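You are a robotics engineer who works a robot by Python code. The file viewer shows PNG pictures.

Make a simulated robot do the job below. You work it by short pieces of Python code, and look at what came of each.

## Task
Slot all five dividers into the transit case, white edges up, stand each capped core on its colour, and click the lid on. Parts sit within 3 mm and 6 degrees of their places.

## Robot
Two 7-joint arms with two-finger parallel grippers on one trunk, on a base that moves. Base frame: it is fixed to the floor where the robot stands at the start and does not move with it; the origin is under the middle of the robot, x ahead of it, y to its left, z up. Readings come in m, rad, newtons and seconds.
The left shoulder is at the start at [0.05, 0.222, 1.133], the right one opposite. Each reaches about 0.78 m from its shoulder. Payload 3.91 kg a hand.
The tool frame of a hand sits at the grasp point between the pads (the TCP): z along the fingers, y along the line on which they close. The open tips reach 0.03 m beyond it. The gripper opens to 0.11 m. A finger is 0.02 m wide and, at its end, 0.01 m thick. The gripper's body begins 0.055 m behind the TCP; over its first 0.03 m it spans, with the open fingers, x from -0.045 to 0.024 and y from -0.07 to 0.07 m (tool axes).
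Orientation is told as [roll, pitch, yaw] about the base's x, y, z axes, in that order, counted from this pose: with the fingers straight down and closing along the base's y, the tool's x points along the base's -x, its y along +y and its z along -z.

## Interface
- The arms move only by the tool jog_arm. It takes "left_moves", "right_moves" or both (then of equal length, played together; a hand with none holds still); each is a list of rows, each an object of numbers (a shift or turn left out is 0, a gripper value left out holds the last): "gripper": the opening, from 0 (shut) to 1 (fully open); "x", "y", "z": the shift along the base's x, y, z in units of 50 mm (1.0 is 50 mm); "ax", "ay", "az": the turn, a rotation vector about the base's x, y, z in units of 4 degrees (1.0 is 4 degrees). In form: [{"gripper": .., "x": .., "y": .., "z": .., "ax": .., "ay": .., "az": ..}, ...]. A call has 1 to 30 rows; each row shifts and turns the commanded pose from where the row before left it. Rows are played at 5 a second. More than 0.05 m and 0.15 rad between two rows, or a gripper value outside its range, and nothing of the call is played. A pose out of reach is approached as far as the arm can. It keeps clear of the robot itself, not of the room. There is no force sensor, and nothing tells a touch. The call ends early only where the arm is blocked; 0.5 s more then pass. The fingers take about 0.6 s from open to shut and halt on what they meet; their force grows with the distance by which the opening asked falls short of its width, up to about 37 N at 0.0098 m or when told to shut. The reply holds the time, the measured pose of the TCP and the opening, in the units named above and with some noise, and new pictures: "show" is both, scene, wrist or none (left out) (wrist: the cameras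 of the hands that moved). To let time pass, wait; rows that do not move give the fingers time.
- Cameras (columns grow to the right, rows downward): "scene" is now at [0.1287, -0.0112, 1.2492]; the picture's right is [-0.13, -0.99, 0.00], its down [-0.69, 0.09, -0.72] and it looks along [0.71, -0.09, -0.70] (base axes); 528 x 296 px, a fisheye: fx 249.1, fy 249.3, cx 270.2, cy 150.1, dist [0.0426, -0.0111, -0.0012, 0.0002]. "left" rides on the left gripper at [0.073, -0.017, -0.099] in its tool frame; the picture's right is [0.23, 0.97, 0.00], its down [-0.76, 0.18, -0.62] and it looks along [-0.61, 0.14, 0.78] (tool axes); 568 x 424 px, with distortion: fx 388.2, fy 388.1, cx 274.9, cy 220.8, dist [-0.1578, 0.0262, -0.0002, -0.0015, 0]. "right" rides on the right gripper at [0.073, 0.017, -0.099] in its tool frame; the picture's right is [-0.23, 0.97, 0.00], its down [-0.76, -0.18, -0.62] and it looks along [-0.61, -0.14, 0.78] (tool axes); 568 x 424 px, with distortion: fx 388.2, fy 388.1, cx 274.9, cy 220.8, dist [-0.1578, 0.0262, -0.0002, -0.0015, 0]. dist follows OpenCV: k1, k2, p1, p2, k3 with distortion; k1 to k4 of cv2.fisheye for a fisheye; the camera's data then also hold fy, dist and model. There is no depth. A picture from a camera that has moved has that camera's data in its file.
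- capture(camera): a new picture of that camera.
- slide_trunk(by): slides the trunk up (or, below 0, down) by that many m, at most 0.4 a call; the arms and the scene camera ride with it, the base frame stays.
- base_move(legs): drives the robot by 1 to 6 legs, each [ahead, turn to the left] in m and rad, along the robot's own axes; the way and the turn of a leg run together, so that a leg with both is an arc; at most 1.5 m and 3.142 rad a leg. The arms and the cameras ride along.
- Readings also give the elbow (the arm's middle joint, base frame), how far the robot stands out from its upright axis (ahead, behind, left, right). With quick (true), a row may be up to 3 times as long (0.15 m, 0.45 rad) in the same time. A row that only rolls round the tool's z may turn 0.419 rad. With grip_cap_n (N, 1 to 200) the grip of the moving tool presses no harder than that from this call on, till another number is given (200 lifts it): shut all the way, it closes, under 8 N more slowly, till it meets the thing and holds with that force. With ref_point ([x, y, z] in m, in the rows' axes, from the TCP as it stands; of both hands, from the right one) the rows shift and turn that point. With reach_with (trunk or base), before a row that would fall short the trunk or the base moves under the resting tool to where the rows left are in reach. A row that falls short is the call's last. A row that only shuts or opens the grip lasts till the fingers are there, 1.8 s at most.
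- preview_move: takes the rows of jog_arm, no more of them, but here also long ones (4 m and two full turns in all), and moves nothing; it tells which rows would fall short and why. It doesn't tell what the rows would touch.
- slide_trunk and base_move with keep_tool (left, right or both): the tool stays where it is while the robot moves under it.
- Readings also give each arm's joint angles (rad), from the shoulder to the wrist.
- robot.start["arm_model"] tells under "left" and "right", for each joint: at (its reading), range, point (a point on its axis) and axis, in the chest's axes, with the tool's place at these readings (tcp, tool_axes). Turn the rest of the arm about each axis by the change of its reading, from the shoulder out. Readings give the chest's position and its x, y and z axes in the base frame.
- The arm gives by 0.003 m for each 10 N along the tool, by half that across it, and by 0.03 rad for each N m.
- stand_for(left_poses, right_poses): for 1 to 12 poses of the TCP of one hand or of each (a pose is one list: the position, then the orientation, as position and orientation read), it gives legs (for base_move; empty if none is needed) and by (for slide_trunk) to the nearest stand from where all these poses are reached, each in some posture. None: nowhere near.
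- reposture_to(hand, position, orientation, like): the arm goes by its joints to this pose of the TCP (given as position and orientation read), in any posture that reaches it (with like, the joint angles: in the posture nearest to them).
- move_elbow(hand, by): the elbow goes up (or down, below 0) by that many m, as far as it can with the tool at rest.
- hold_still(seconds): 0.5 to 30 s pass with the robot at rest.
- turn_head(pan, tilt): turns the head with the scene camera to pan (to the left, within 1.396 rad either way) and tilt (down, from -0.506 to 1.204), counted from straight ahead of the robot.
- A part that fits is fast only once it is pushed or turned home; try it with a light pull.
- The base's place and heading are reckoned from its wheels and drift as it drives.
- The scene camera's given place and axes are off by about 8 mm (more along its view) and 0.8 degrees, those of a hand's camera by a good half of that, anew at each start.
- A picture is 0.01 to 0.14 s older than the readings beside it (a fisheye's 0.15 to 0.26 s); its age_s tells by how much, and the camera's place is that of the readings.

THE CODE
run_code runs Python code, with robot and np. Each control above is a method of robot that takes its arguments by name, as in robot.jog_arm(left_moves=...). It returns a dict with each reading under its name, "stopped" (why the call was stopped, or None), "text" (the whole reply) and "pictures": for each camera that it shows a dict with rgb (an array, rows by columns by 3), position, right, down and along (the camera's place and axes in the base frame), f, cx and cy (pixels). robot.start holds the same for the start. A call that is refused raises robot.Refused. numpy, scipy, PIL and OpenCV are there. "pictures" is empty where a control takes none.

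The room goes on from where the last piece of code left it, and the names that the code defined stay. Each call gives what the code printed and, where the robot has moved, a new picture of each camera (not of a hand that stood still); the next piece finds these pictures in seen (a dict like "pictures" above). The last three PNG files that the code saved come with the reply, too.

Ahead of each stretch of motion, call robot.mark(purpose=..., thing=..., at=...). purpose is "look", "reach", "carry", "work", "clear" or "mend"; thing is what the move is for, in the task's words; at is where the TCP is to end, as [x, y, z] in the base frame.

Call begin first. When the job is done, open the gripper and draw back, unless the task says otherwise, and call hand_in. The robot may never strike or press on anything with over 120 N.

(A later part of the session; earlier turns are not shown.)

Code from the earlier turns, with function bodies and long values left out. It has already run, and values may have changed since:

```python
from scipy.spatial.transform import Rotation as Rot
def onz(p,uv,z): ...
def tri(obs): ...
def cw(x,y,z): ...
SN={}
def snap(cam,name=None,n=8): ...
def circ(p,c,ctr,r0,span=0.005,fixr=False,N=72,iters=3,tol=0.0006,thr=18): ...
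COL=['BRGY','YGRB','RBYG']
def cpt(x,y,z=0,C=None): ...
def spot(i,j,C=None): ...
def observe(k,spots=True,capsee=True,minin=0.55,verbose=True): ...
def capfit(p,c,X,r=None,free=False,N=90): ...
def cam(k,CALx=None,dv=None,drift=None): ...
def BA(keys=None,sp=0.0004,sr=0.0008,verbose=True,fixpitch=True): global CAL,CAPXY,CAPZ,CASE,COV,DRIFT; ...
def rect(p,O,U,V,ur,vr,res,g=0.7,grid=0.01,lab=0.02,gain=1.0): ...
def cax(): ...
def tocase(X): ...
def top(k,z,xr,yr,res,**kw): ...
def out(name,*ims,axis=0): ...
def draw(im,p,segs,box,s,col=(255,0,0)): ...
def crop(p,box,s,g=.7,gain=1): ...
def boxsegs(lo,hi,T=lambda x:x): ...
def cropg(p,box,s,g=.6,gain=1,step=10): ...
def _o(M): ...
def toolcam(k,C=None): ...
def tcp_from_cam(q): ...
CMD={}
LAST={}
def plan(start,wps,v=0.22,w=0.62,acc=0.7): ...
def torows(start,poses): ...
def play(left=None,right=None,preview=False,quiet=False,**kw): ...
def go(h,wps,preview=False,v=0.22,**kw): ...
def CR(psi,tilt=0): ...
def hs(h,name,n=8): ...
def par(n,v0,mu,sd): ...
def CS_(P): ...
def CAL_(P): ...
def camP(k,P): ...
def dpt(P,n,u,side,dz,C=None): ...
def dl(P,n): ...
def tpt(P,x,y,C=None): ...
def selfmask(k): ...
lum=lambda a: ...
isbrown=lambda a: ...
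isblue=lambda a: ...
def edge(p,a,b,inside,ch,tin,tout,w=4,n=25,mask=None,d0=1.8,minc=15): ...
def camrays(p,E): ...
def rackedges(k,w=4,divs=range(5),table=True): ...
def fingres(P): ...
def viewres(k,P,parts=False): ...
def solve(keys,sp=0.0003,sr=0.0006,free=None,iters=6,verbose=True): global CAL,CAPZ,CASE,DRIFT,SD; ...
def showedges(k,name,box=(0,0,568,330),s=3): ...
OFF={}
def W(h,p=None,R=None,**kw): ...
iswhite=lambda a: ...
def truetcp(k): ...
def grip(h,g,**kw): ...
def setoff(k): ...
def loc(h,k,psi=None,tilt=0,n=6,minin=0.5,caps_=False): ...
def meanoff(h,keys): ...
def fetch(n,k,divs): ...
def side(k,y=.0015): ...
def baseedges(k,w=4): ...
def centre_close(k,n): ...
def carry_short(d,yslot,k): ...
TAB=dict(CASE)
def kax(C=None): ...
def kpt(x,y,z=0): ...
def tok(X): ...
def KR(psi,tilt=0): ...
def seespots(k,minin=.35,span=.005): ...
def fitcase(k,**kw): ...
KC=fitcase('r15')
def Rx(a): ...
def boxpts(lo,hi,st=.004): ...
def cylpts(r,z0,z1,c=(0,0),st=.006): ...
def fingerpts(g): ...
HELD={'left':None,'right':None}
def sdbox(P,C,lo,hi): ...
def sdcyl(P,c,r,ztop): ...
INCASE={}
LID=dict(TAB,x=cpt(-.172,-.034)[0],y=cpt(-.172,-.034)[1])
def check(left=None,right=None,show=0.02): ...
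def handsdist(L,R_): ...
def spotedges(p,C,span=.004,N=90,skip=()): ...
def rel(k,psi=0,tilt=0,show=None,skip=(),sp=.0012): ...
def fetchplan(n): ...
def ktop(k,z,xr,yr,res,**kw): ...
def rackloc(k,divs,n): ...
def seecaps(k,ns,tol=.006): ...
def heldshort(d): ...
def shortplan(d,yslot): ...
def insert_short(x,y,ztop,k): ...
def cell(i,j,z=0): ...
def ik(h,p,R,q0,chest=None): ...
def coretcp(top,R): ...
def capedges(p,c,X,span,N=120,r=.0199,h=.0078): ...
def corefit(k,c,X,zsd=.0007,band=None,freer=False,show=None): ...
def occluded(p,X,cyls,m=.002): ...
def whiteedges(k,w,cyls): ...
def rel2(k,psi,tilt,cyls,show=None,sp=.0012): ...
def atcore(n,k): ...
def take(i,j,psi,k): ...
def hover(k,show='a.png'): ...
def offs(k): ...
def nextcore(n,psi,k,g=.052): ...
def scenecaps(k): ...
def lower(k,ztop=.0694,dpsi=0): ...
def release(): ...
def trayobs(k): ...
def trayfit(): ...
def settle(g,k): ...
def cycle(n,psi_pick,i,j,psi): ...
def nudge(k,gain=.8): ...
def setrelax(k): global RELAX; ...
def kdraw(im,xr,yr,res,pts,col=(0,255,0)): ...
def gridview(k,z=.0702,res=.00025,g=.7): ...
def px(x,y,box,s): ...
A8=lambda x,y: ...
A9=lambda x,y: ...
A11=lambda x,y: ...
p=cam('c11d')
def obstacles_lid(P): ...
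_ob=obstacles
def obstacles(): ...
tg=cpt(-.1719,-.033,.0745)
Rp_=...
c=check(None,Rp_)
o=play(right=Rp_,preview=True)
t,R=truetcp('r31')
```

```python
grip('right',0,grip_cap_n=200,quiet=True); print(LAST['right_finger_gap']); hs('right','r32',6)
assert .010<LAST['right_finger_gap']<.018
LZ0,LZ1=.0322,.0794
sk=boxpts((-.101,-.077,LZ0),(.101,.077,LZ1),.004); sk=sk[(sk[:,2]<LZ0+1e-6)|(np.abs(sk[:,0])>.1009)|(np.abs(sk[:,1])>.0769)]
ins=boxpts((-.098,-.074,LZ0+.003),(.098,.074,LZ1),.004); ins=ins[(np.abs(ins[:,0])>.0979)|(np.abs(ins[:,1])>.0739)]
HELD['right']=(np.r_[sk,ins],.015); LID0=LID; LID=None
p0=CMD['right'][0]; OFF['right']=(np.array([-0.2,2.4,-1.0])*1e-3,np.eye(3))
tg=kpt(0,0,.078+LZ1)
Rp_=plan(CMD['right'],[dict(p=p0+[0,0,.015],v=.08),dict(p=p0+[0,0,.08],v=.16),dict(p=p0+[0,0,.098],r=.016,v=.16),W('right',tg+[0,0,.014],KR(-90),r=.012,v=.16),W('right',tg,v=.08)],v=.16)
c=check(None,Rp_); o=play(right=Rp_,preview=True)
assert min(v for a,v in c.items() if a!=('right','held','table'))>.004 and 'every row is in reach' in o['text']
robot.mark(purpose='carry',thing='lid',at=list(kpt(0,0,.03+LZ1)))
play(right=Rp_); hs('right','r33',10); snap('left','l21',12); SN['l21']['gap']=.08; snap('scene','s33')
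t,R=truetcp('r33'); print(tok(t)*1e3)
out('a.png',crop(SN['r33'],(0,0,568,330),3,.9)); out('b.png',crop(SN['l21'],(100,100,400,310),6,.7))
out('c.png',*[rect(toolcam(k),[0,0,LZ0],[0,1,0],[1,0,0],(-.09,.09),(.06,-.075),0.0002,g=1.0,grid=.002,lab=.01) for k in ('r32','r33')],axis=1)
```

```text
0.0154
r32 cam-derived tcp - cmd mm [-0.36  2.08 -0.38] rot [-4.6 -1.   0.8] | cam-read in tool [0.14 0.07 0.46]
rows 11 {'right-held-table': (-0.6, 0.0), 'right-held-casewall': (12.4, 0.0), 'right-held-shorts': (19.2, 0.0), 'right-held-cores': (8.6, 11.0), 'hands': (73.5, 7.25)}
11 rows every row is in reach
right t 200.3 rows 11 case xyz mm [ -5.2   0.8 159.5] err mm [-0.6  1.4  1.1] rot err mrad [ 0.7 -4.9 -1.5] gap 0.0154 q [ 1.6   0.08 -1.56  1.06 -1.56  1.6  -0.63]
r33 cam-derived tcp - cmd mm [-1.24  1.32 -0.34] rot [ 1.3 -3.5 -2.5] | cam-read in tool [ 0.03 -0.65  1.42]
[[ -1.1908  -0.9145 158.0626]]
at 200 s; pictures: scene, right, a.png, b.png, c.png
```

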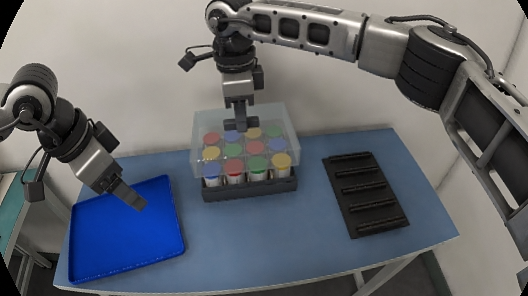

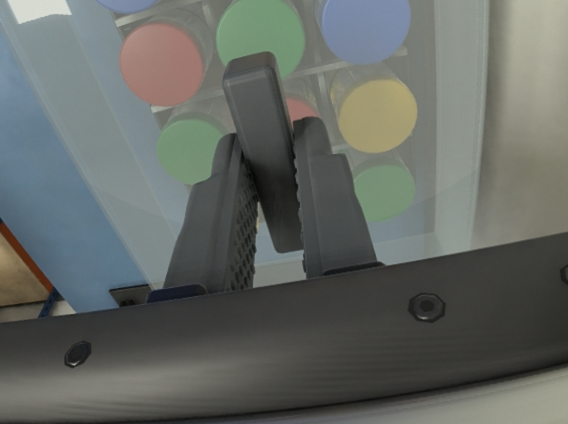

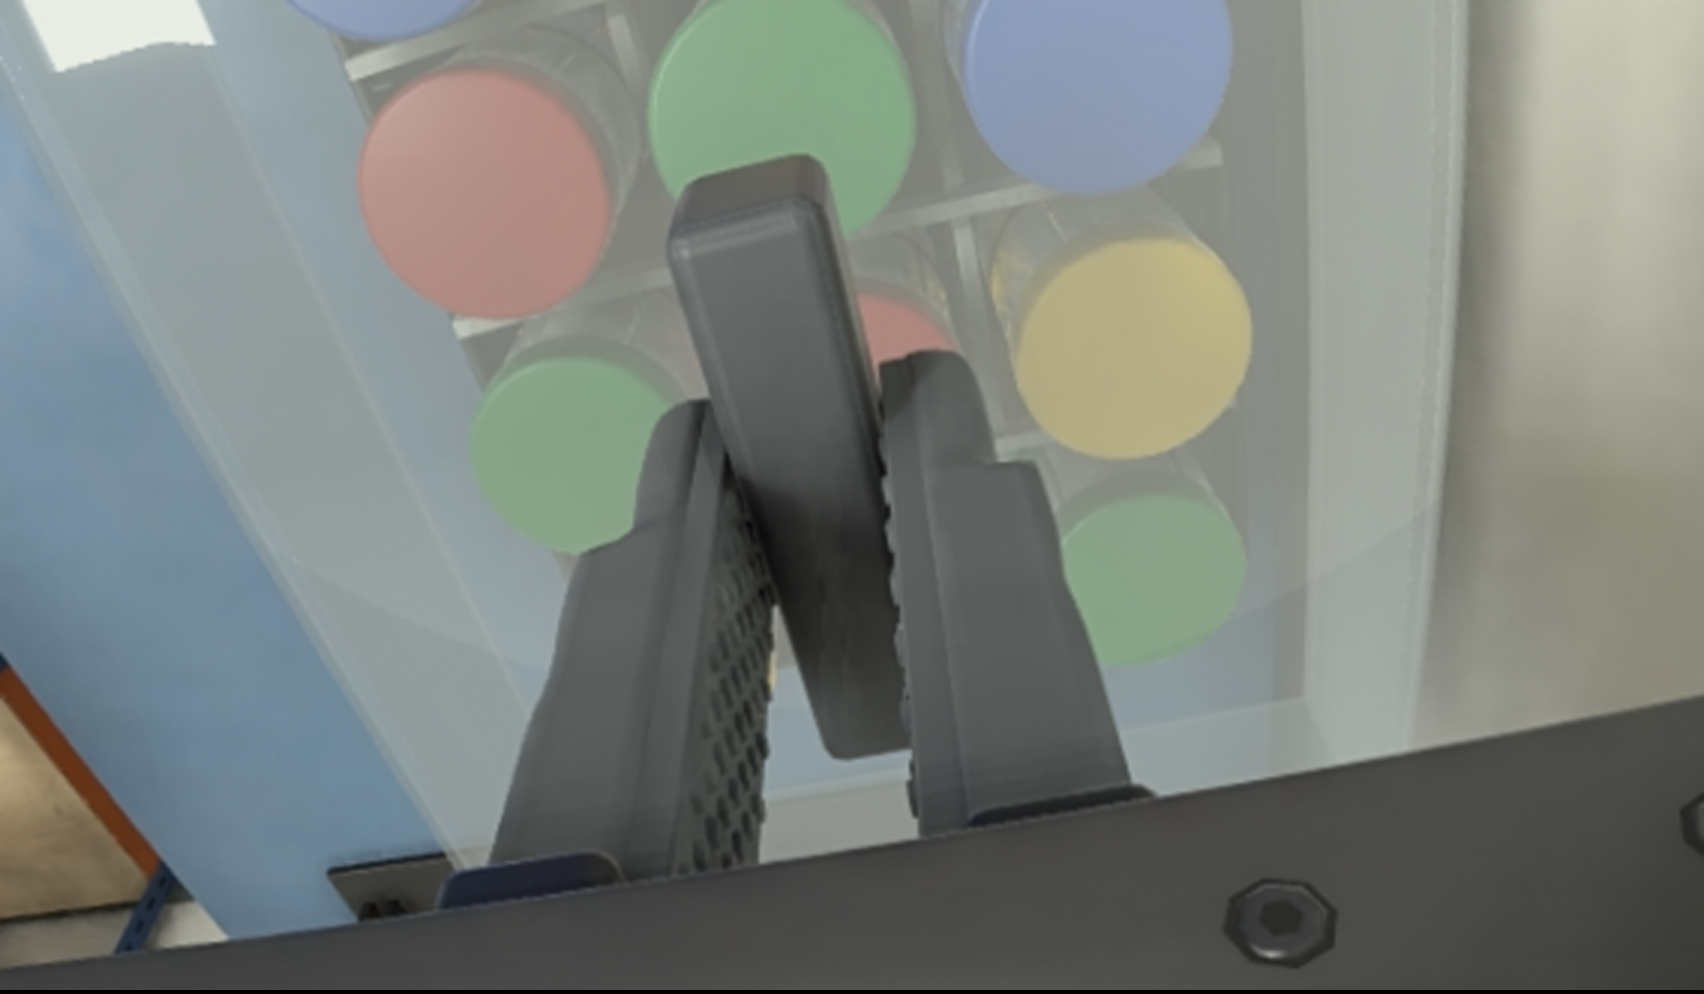

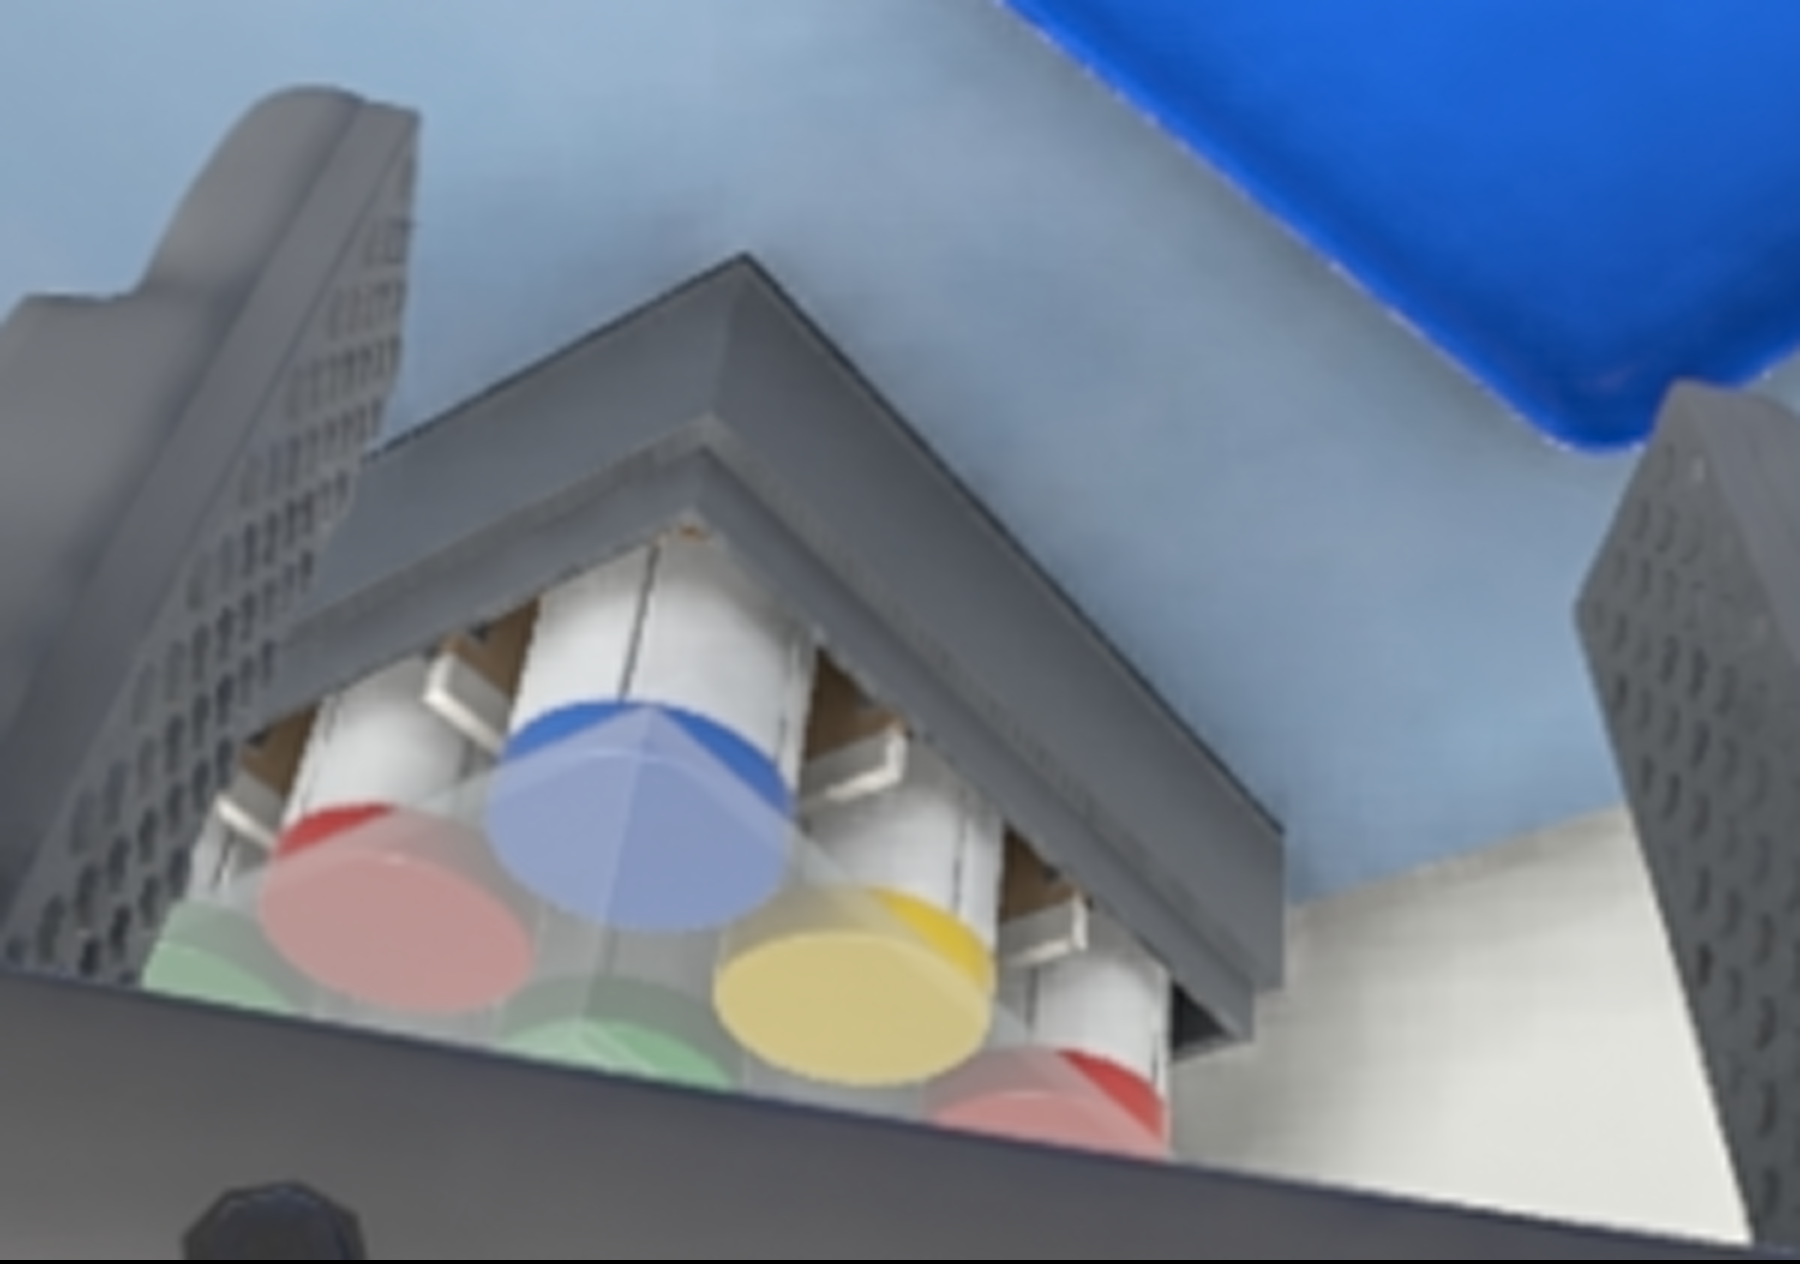

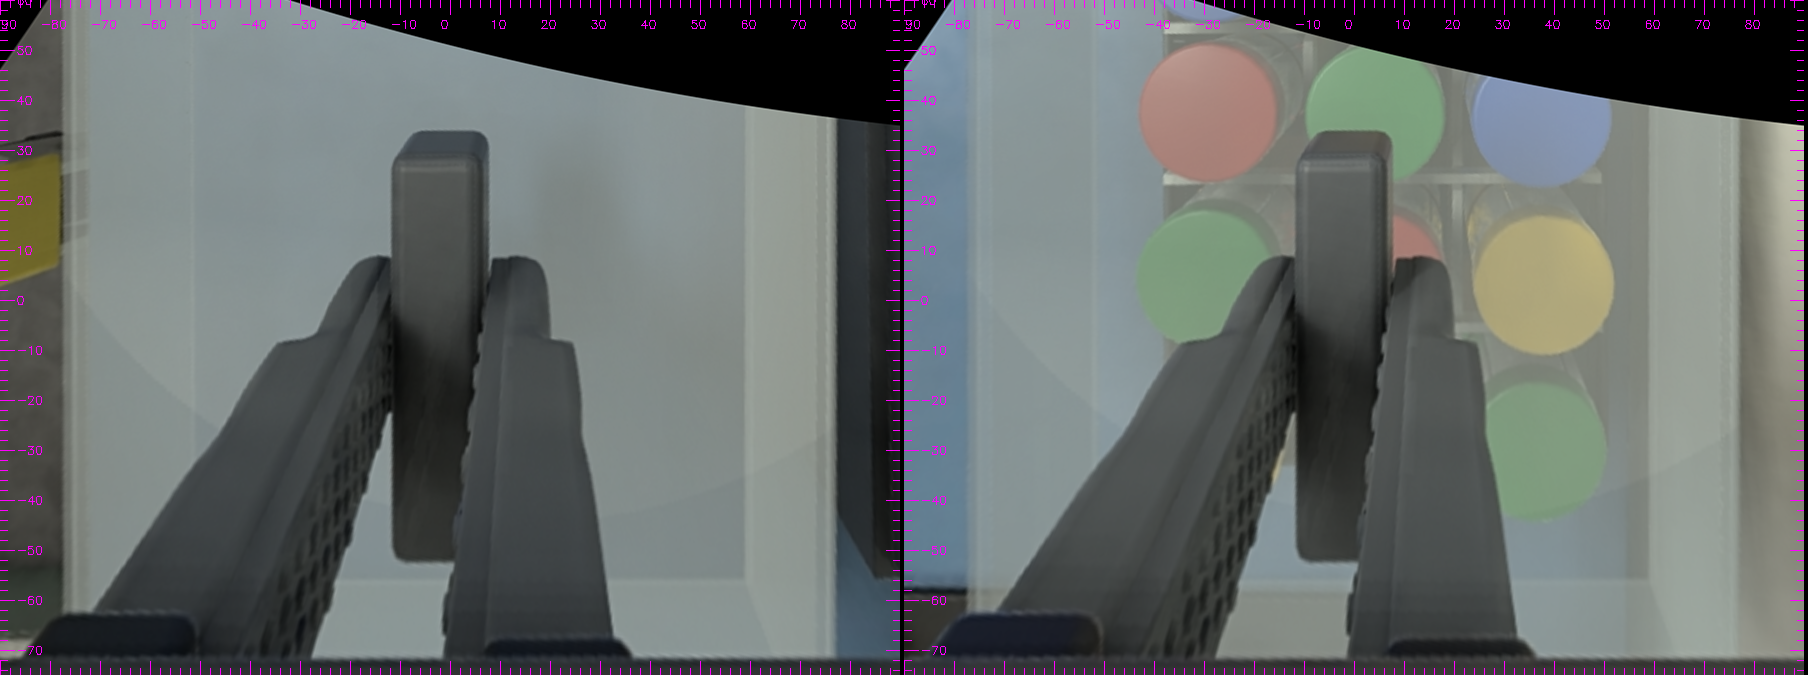

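```python
def stretch(im,lo,hi): return np.clip((im.astype(float)-lo)*255/(hi-lo),0,255).astype(np.uint8)
def krect(im,xr,yr,res,a,b,col=(0,255,0)): kdraw(im,xr,yr,res,[(-a,-b),(-a,b),(a,b),(a,-b)],col)
def lidviews(k,zb,lo=110,hi=185):
    xr,yr,res=(-.09,.09),(-.115,.06),.0002
    im=stretch(ktop(k,.0502,xr,yr,res,g=1,grid=.002,lab=.01),lo,hi)
    for x in (-.024,.024): kdraw(im,xr,yr,res,[(x-.0015,-.094),(x+.0015,-.094),(x+.0015,.094),(x-.0015,.094)],(255,0,0))
    for y in (-.048,0,.048): kdraw(im,xr,yr,res,[(-.07,y-.0015),(-.07,y+.0015),(.07,y+.0015),(.07,y-.0015)],(255,0,0))
    im2=stretch(ktop(k,zb,xr,yr,res,g=1,grid=.002,lab=.01),lo,hi); krect(im2,xr,yr,res,.073,.0975,(255,0,0))
    return im,im2
out('a.png',*lidviews('r33',.0787),axis=1)
def capoffs(k):
    D=[]
    for (i,j),X in INCASE.items():
        try: o=corefit(k,COL[i][j],np.r_[X[:2],KC['z']+.0702],zsd=1e-5)
        except Exception: continue
        if o['n']>55: d=(tok(o['top'])-tok(X))[0,:2]*1e3; D.append(d); print((i,j),np.round(d,1),o['n'],end='; ')
    print('\nmean',np.round(np.median(D,0),2))
capoffs('r33'); capoffs('l20')
# left camera: case corner and lid corner
B=lambda x,y:px(x,y,(100,100),6); p=cam('l21')
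for nm,a,z in (('foot',(745,253),-.0045),('ledge',(712,412),.030),('far foot',(1284,830),-.0045),('far ledge',(1283,990),.030),('far lip',(1251,1040),.041),('lid foot',(649,704),.0787+.0006),('lid top',(579,1018),.1259+.0006)):
    print(nm,np.round(tok(onz(p,B(*a),KC['z']+z))[0]*1e3,1))
```

```text
(2, 2) [-1.2 -0.5] 80; (2, 1) [-1.  -0.7] 66; (1, 1) [-2.3  0.3] 63; (0, 1) [-1.5 -0.2] 76; 
mean [-1.36 -0.33]
(1, 0) [0.7 0.8] 111; (0, 1) [0.6 0.5] 103; (0, 0) [0.  0.1] 112; 
mean [0.55 0.46]
foot [-76.5 101.2  -4.5]
ledge [-77.1 102.5  30. ]
far foot [ 78.1 102.3  -4.5]
far ledge [ 78.1 101.7  30. ]
far lip [74.3 97.6 41. ]
lid foot [-76.3 101.7  79.3]
lid top [-80.3 105.7 126.5]
at 200 s; pictures: a.png
```

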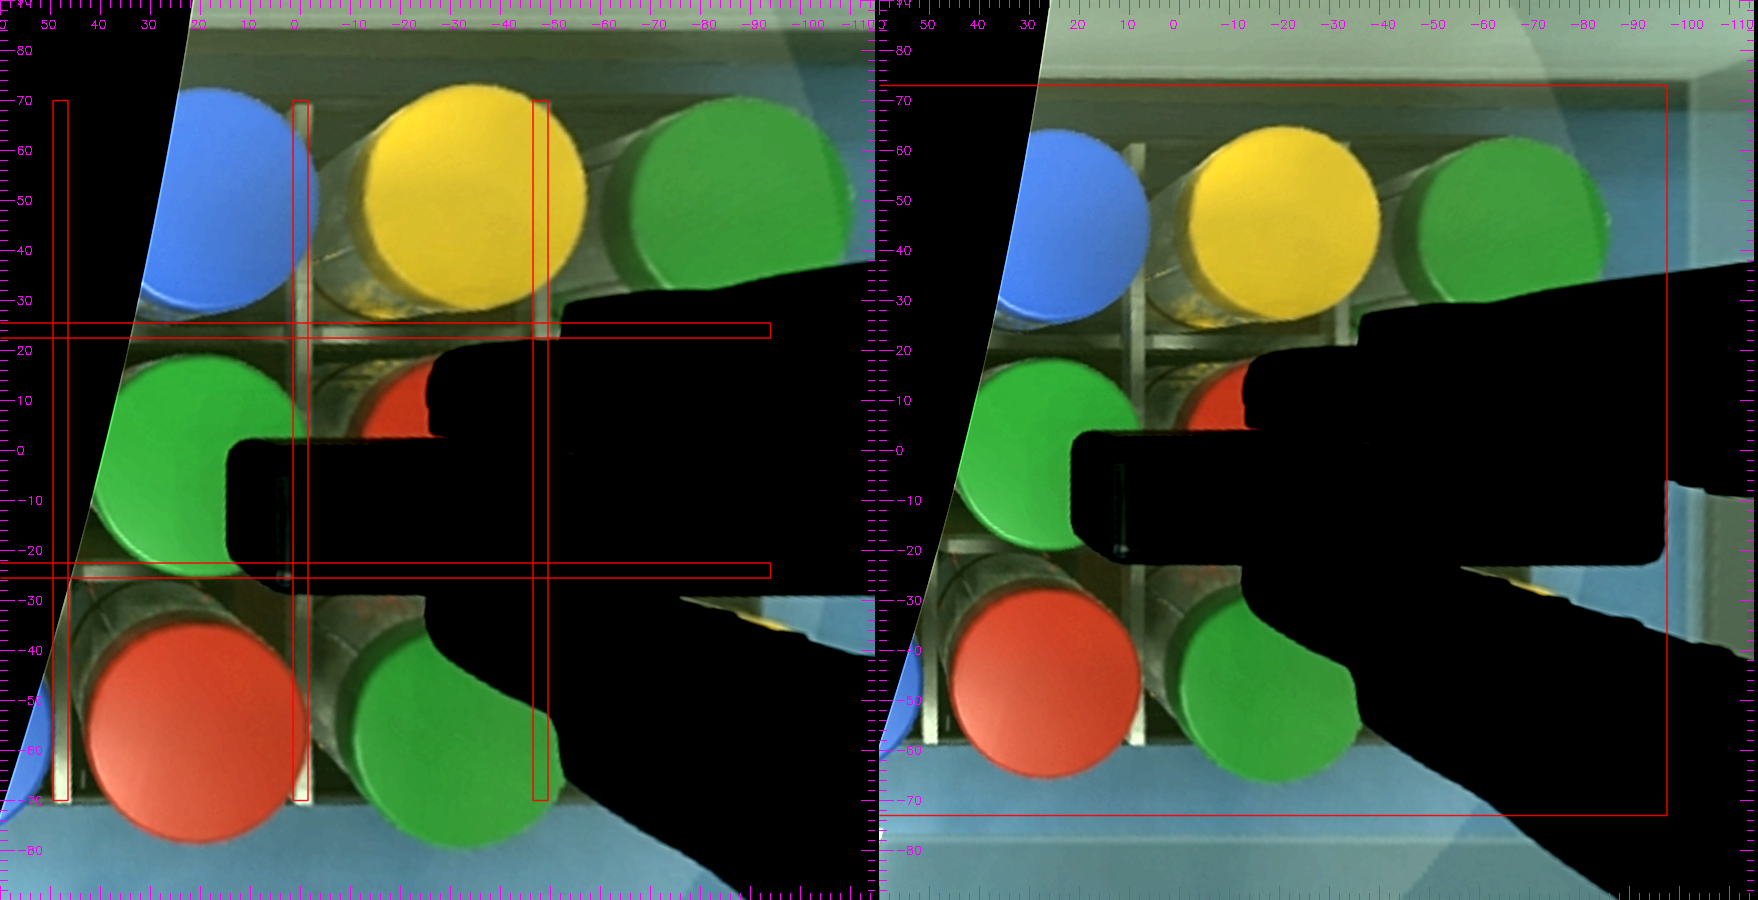

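```python
t,R=truetcp('r33'); t=t+np.array([.0008,.0003,0])@kax(); q=SN['r33']
OFF['right']=(t-q['cmd'][0],R@q['cmd'][1].T)
RL=Rot.from_rotvec(kax()[0]*-.004).as_matrix()@KR(-90)
Rp_=plan(CMD['right'],[W('right',kpt(0,0,.072+LZ1),RL,v=.04),W('right',kpt(0,0,.045+LZ1),v=.05)])
c=check(None,Rp_)
play(right=Rp_); hs('right','r34',10); snap('left','l22',12); SN['l22']['gap']=.08; snap('scene','s34')
t,R=truetcp('r34'); print(tok(t)*1e3,kax()@Rot.from_matrix(R@RL.T).as_rotvec()*1e3)
out('a.png',*lidviews('r34',tok(t)[0,2]-LZ1),axis=1); capoffs('r34')
out('b.png',crop(SN['l22'],(140,130,340,290),9,.7))
```

```text
rows 4 {'right-held-casewall': (3.6, 4.0), 'right-held-longs': (3.7, 3.5), 'right-held-shorts': (4.0, 3.5), 'right-held-cores': (5.2, 3.75), 'hands': (106.8, 0.0)}
right t 201.6 rows 4 case xyz mm [ -4.8   1.2 125.5] err mm [-0.5  1.1  0.7] rot err mrad [-4.3 -6.4 -4.9] gap 0.0154 q [ 1.55  0.07 -1.59  1.04 -1.59  1.54 -0.63]
r34 cam-derived tcp - cmd mm [-0.45  2.64 -0.66] rot [-1.6 -5.8 -4.1] | cam-read in tool [1.51 0.27 1.39]
[[  0.1805   0.8881 124.082 ]] [-3.2315 -1.7953 -1.6355]
(2, 2) [-1.2  0.7] 80; (2, 1) [-0.9  0.3] 70; (0, 1) [-1.1  0.8] 73; 
mean [-1.1   0.71]
at 202 s; pictures: scene, right, a.png, b.png
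```

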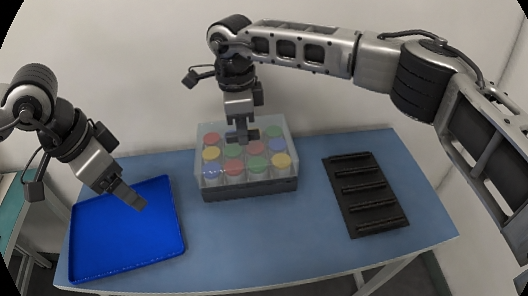

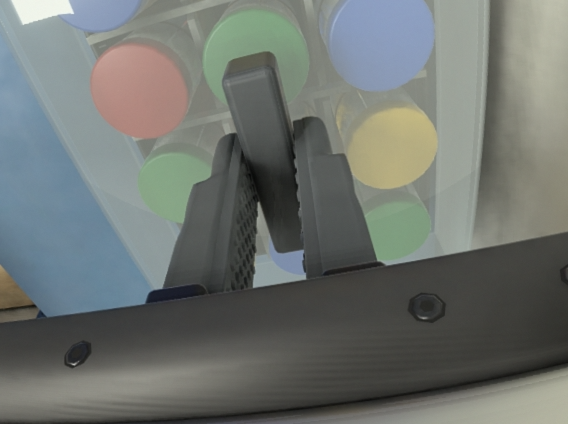

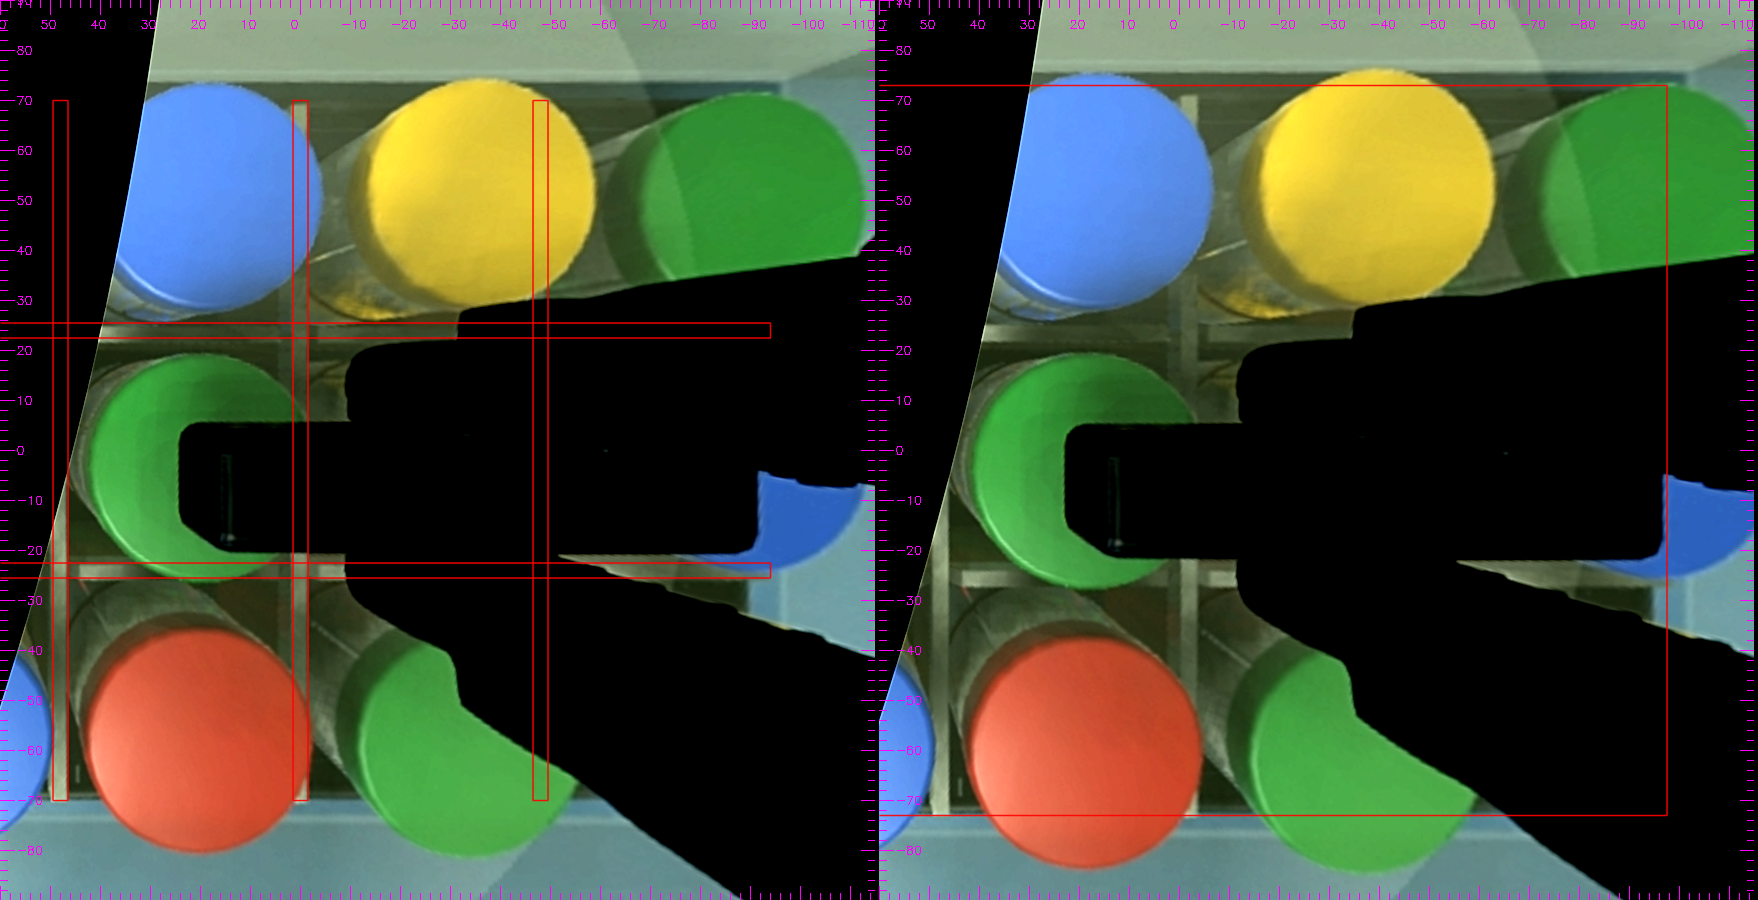

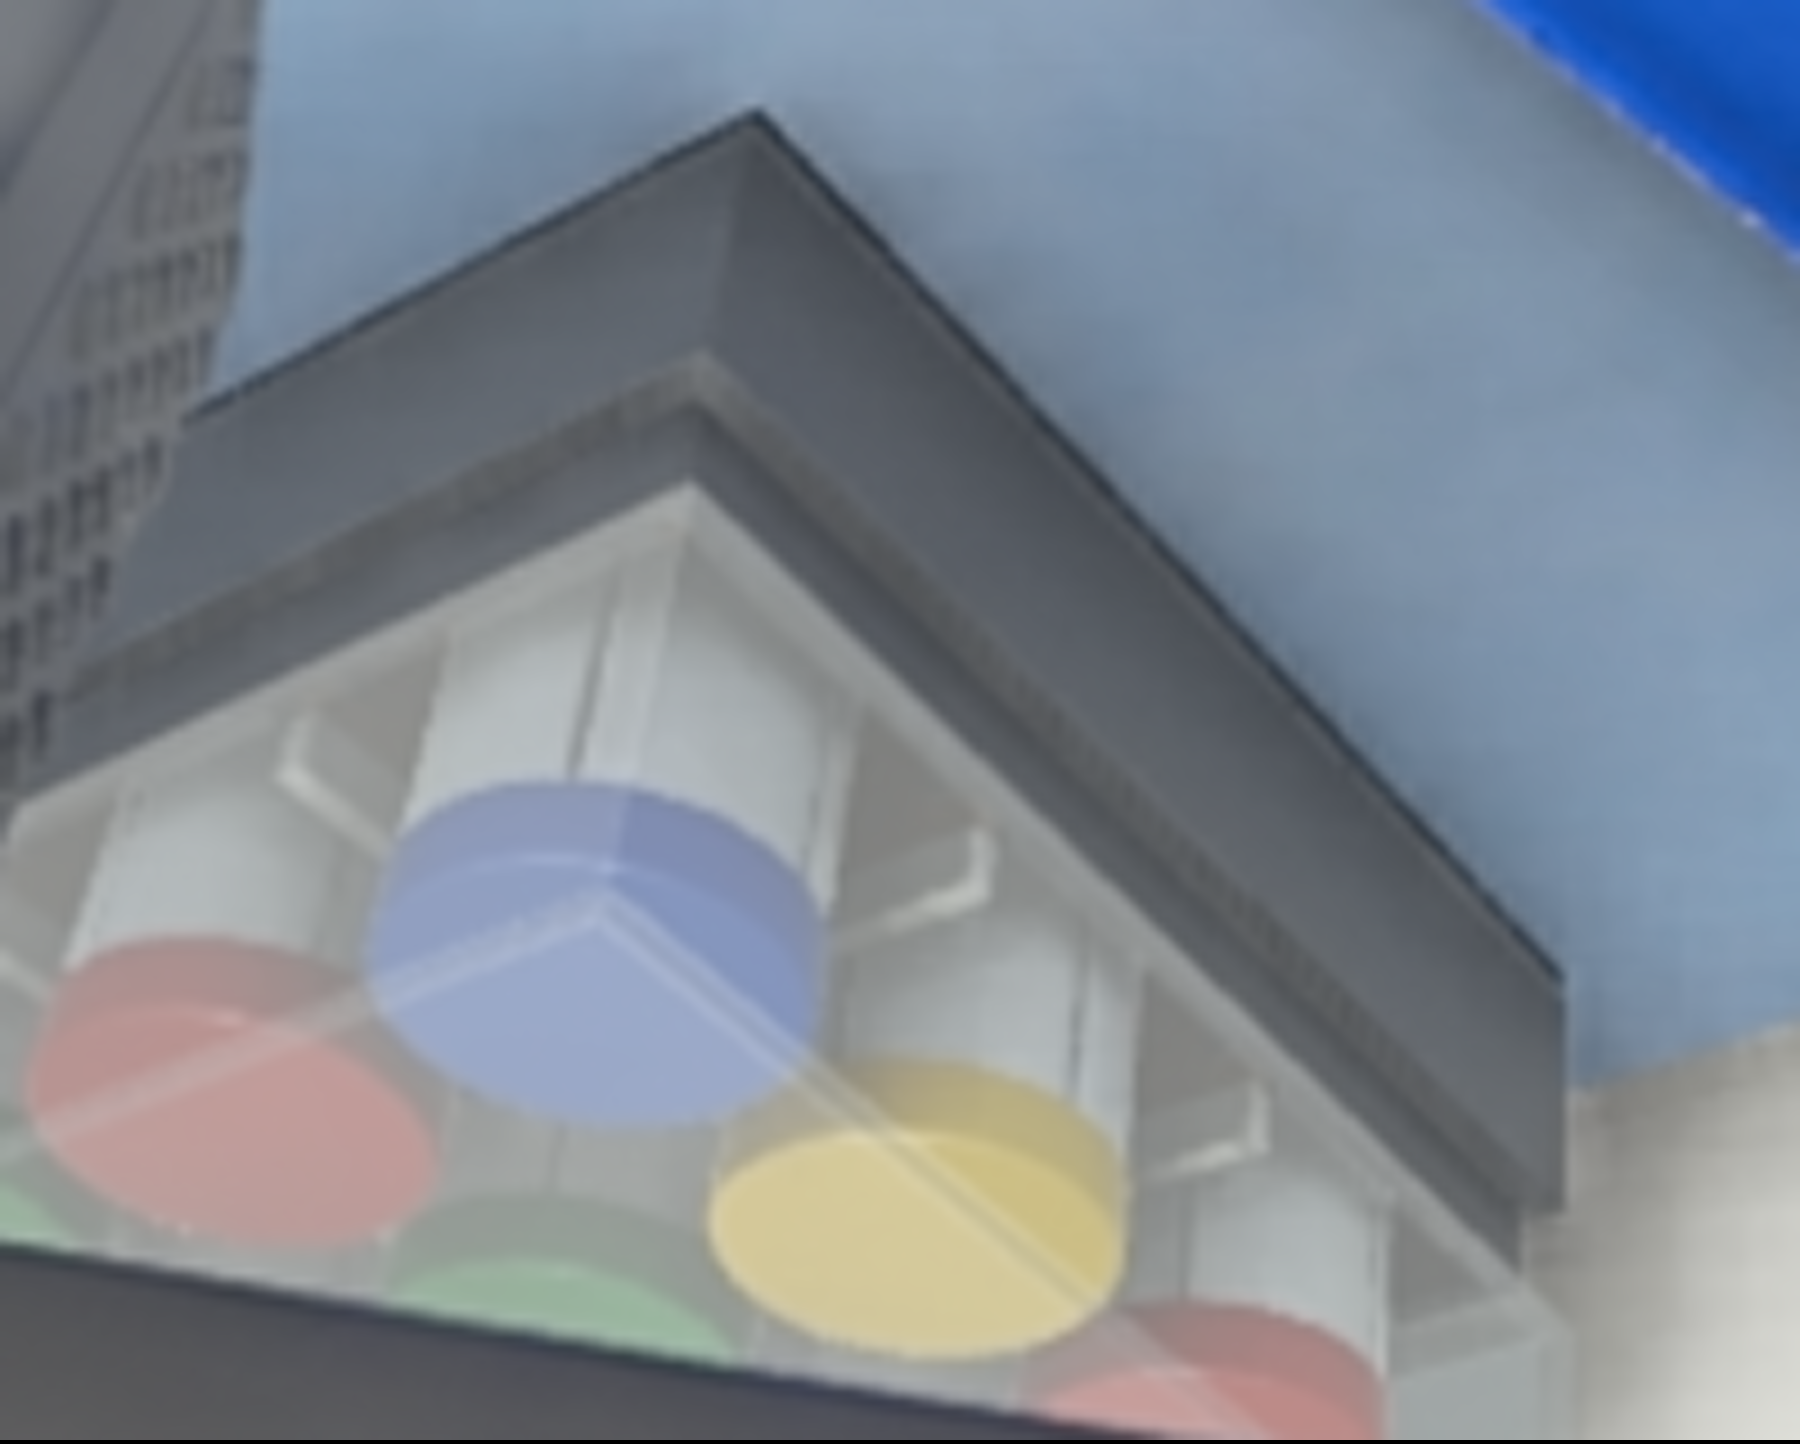

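```python
B=lambda x,y:px(x,y,(140,130),9); p=cam('l22')
for nm,a,z in (('foot',(759,106),-.0045),('ledge',(704,348),.030),('far foot',(1566,972),-.0045),('far ledge',(1565,1210),.030),('lid foot',(692,480),.0445),('lid far foot',(1572,1325),.0445),('lid top',(607,897),.0917)):
    print(nm,np.round(tok(onz(p,B(*a),KC['z']+z))[0]*1e3,1))
A=kax()
# the lid's lower rim against the ledge, seen square on
out('a.png',rect(p,kpt(0,.1012,0),A[0],A[2],(-.09,.09),(.1,-.008),.00015,g=.7,grid=.002,lab=.01))
out('b.png',rect(cam('s34'),kpt(-.0772,0,0),A[1],A[2],(.115,-.115),(.1,-.008),.00018,g=.7,grid=.002,lab=.01))
```

```text
foot [-76.8 101.9  -4.5]
ledge [-77.4 102.4  30. ]
far foot [ 77.4 102.9  -4.5]
far ledge [ 77.1 102.6  30. ]
lid foot [-75.4 102.3  44.5]
lid far foot [ 78.8 102.5  44.5]
lid top [-76.9 104.4  91.7]
at 202 s; pictures: a.png, b.png
```

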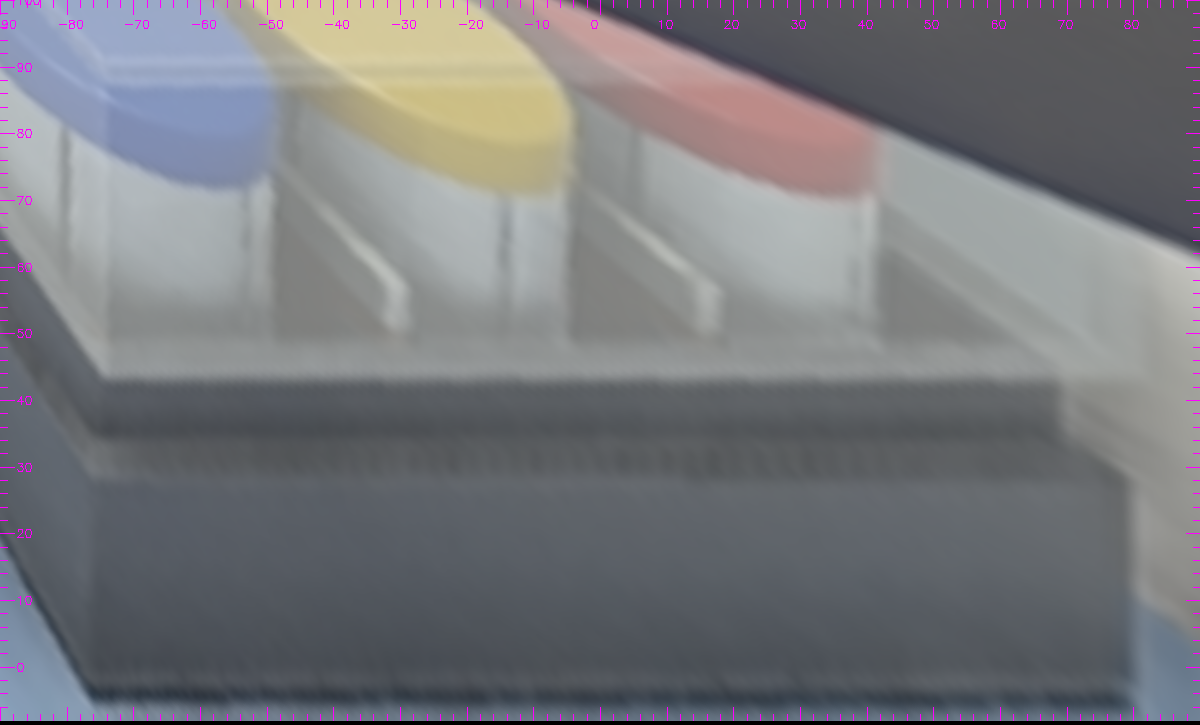

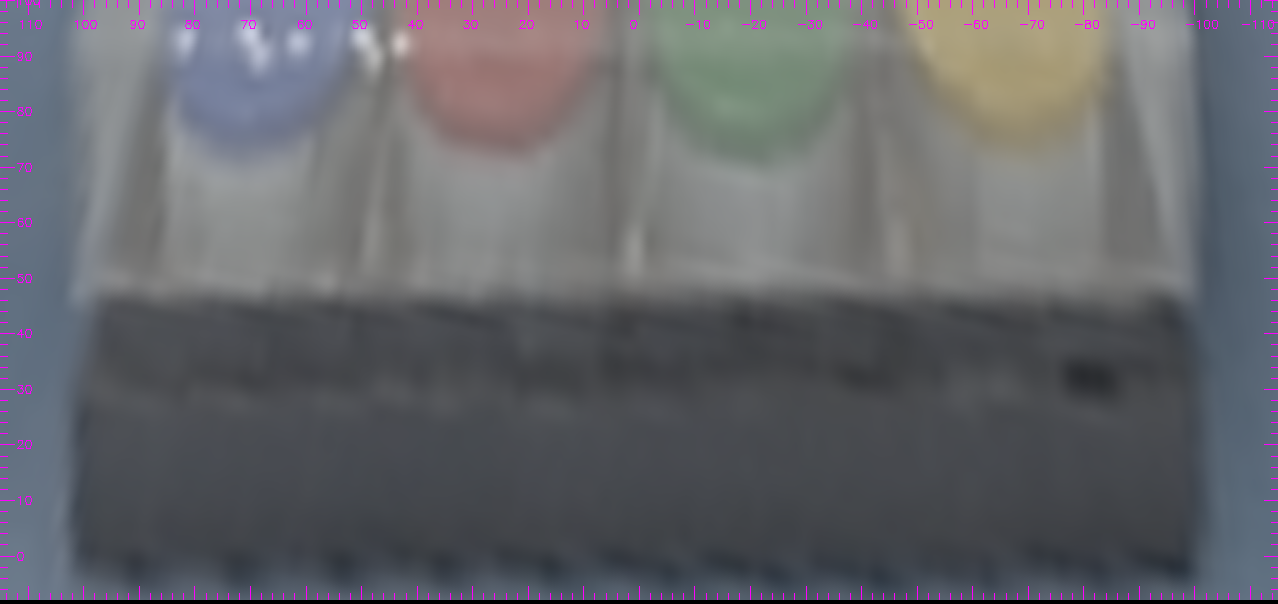

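```python
p0=CMD['right'][0].copy(); t0=tok(truetcp('r34')[0])[0]; d=np.array([-.0003,-.0003,0])@kax()
robot.mark(purpose='work',thing='lid',at=list(kpt(0,0,.108)))
go('right',[dict(p=p0+d-[0,0,.0165],v=.018)])
def lidstate(k):
    hs('right','r'+k,8); snap('left','l'+k,10); SN['l'+k]['gap']=.08
    t,R=truetcp('r'+k); print('TCP',np.round(tok(t)[0]*1e3,1),'read',np.round(tok(LAST['right_position'])[0]*1e3,1),'cmd',np.round(tok(CMD['right'][0])[0]*1e3,1),'rot',np.round(kax()@Rot.from_matrix(R@RL.T).as_rotvec()*1e3,1),'gap',LAST['right_finger_gap'])
    A=kax(); p=cam('l'+k)
    out('a.png',rect(p,kpt(0,.1012,0),A[0],A[2],(-.09,.09),(.09,-.008),.00015,g=.7,grid=.002,lab=.01),rect(p,kpt(-.0772,0,0),A[1],A[2],(.11,-.03),(.06,-.008),.00015,g=.7,grid=.002,lab=.01))
    out('b.png',rect(toolcam('r'+k),[0,0,LZ0],[0,1,0],[1,0,0],(-.09,.09),(.06,-.075),0.0002,g=1.0,grid=.002,lab=.01))
lidstate('35')
```

```text
right t 202.8 rows 5 case xyz mm [ -5.    1.5 111.8] err mm [-0.5  1.8  3.5] rot err mrad [ 0.6 -5.7 -4.9] gap 0.0154 q [ 1.52  0.08 -1.6   1.04 -1.6   1.52 -0.63]
r35 cam-derived tcp - cmd mm [-1.24  1.99  1.29] rot [ 0.5 -5.3 -4.1] | cam-read in tool [ 0.34 -0.66  2.25]
TCP [ -1.    0.1 109.5] read [ -0.3  -0.3 111.8] cmd [ -0.1  -2.1 108.2] rot [-1.1 -1.6 -1.6] gap 0.0154
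at 203 s; pictures: scene, right, a.png, b.png
```

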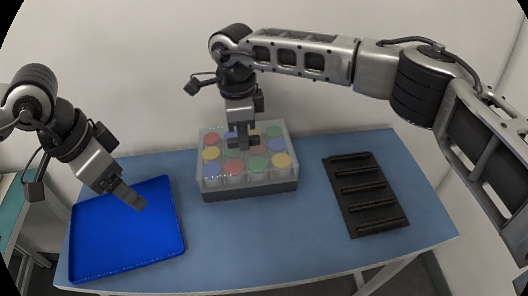

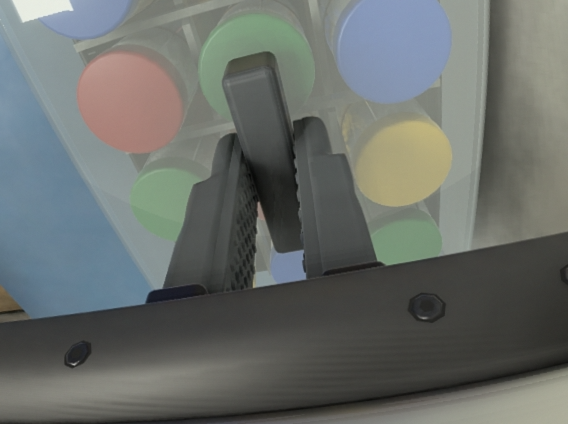

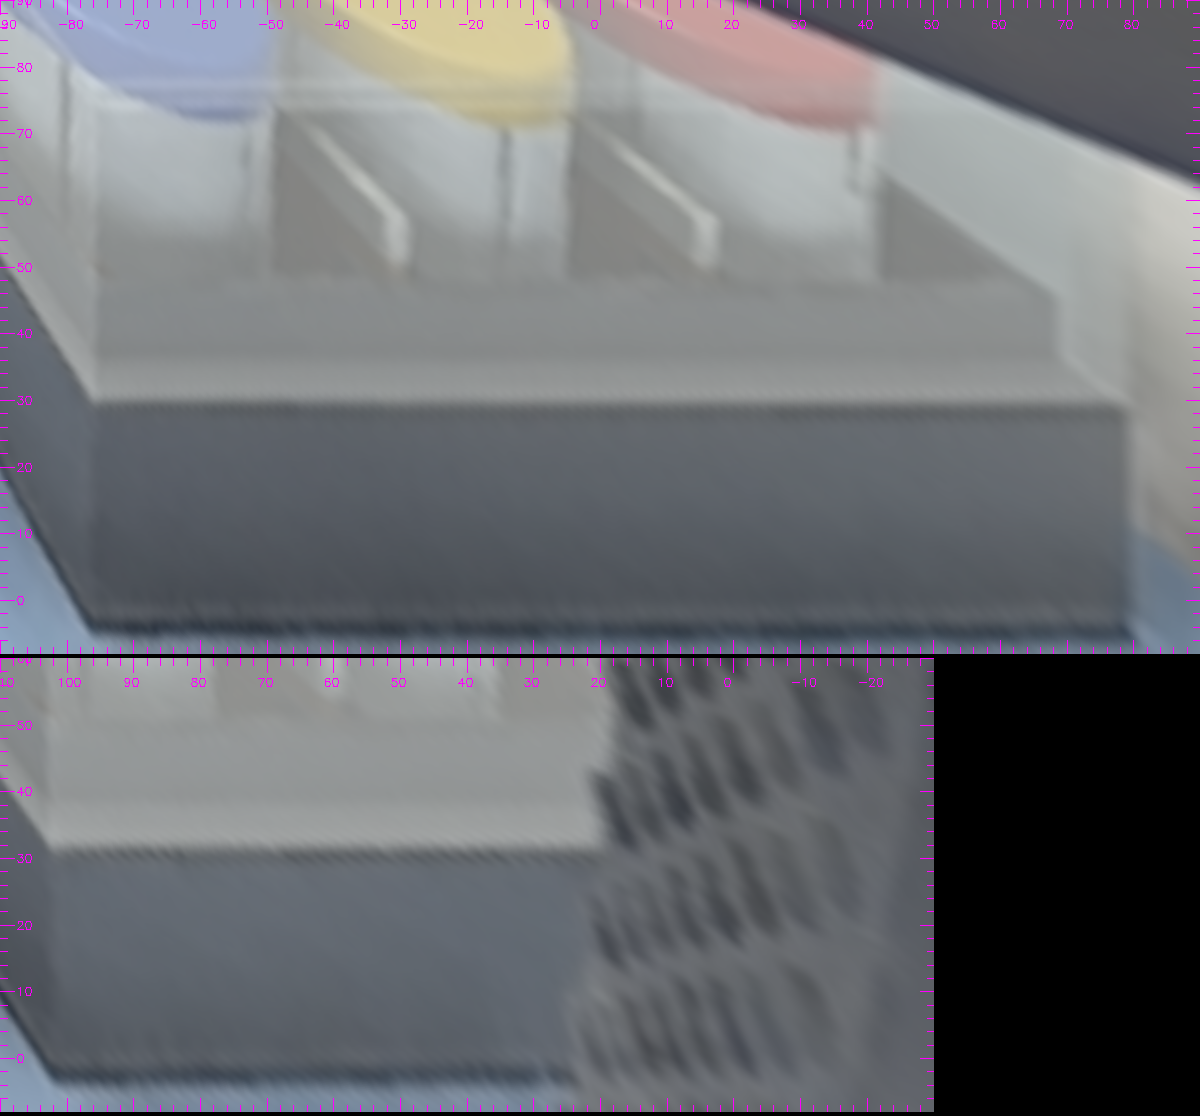

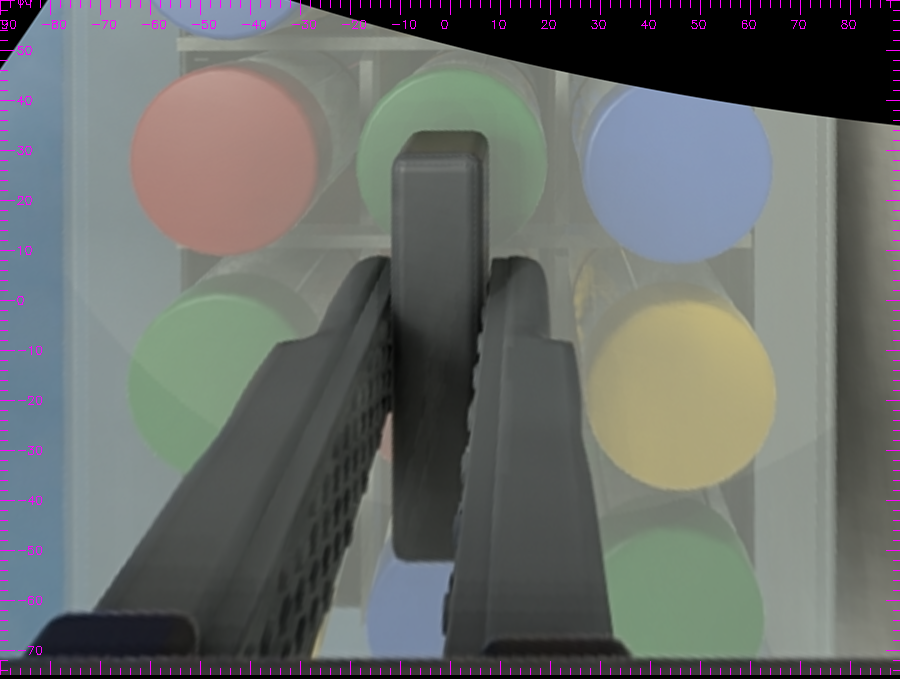

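```python
import inspect
print(CMD['right'])
lidstate('35b')
```

```text
[array([ 0.6884, -0.0952,  0.9103]), array([[-0.1492,  0.9888, -0.0029],
       [ 0.9888,  0.1492, -0.0053],
       [-0.0048, -0.0037, -1.    ]]), 0.0]
r35b cam-derived tcp - cmd mm [-1.24  1.99  1.29] rot [ 0.5 -5.3 -4.1] | cam-read in tool [ 0.34 -0.66  2.25]
TCP [ -1.    0.1 109.5] read [ -0.3  -0.3 111.8] cmd [ -0.1  -2.1 108.2] rot [-1.1 -1.6 -1.6] gap 0.0154
at 203 s; pictures: a.png, b.png
```

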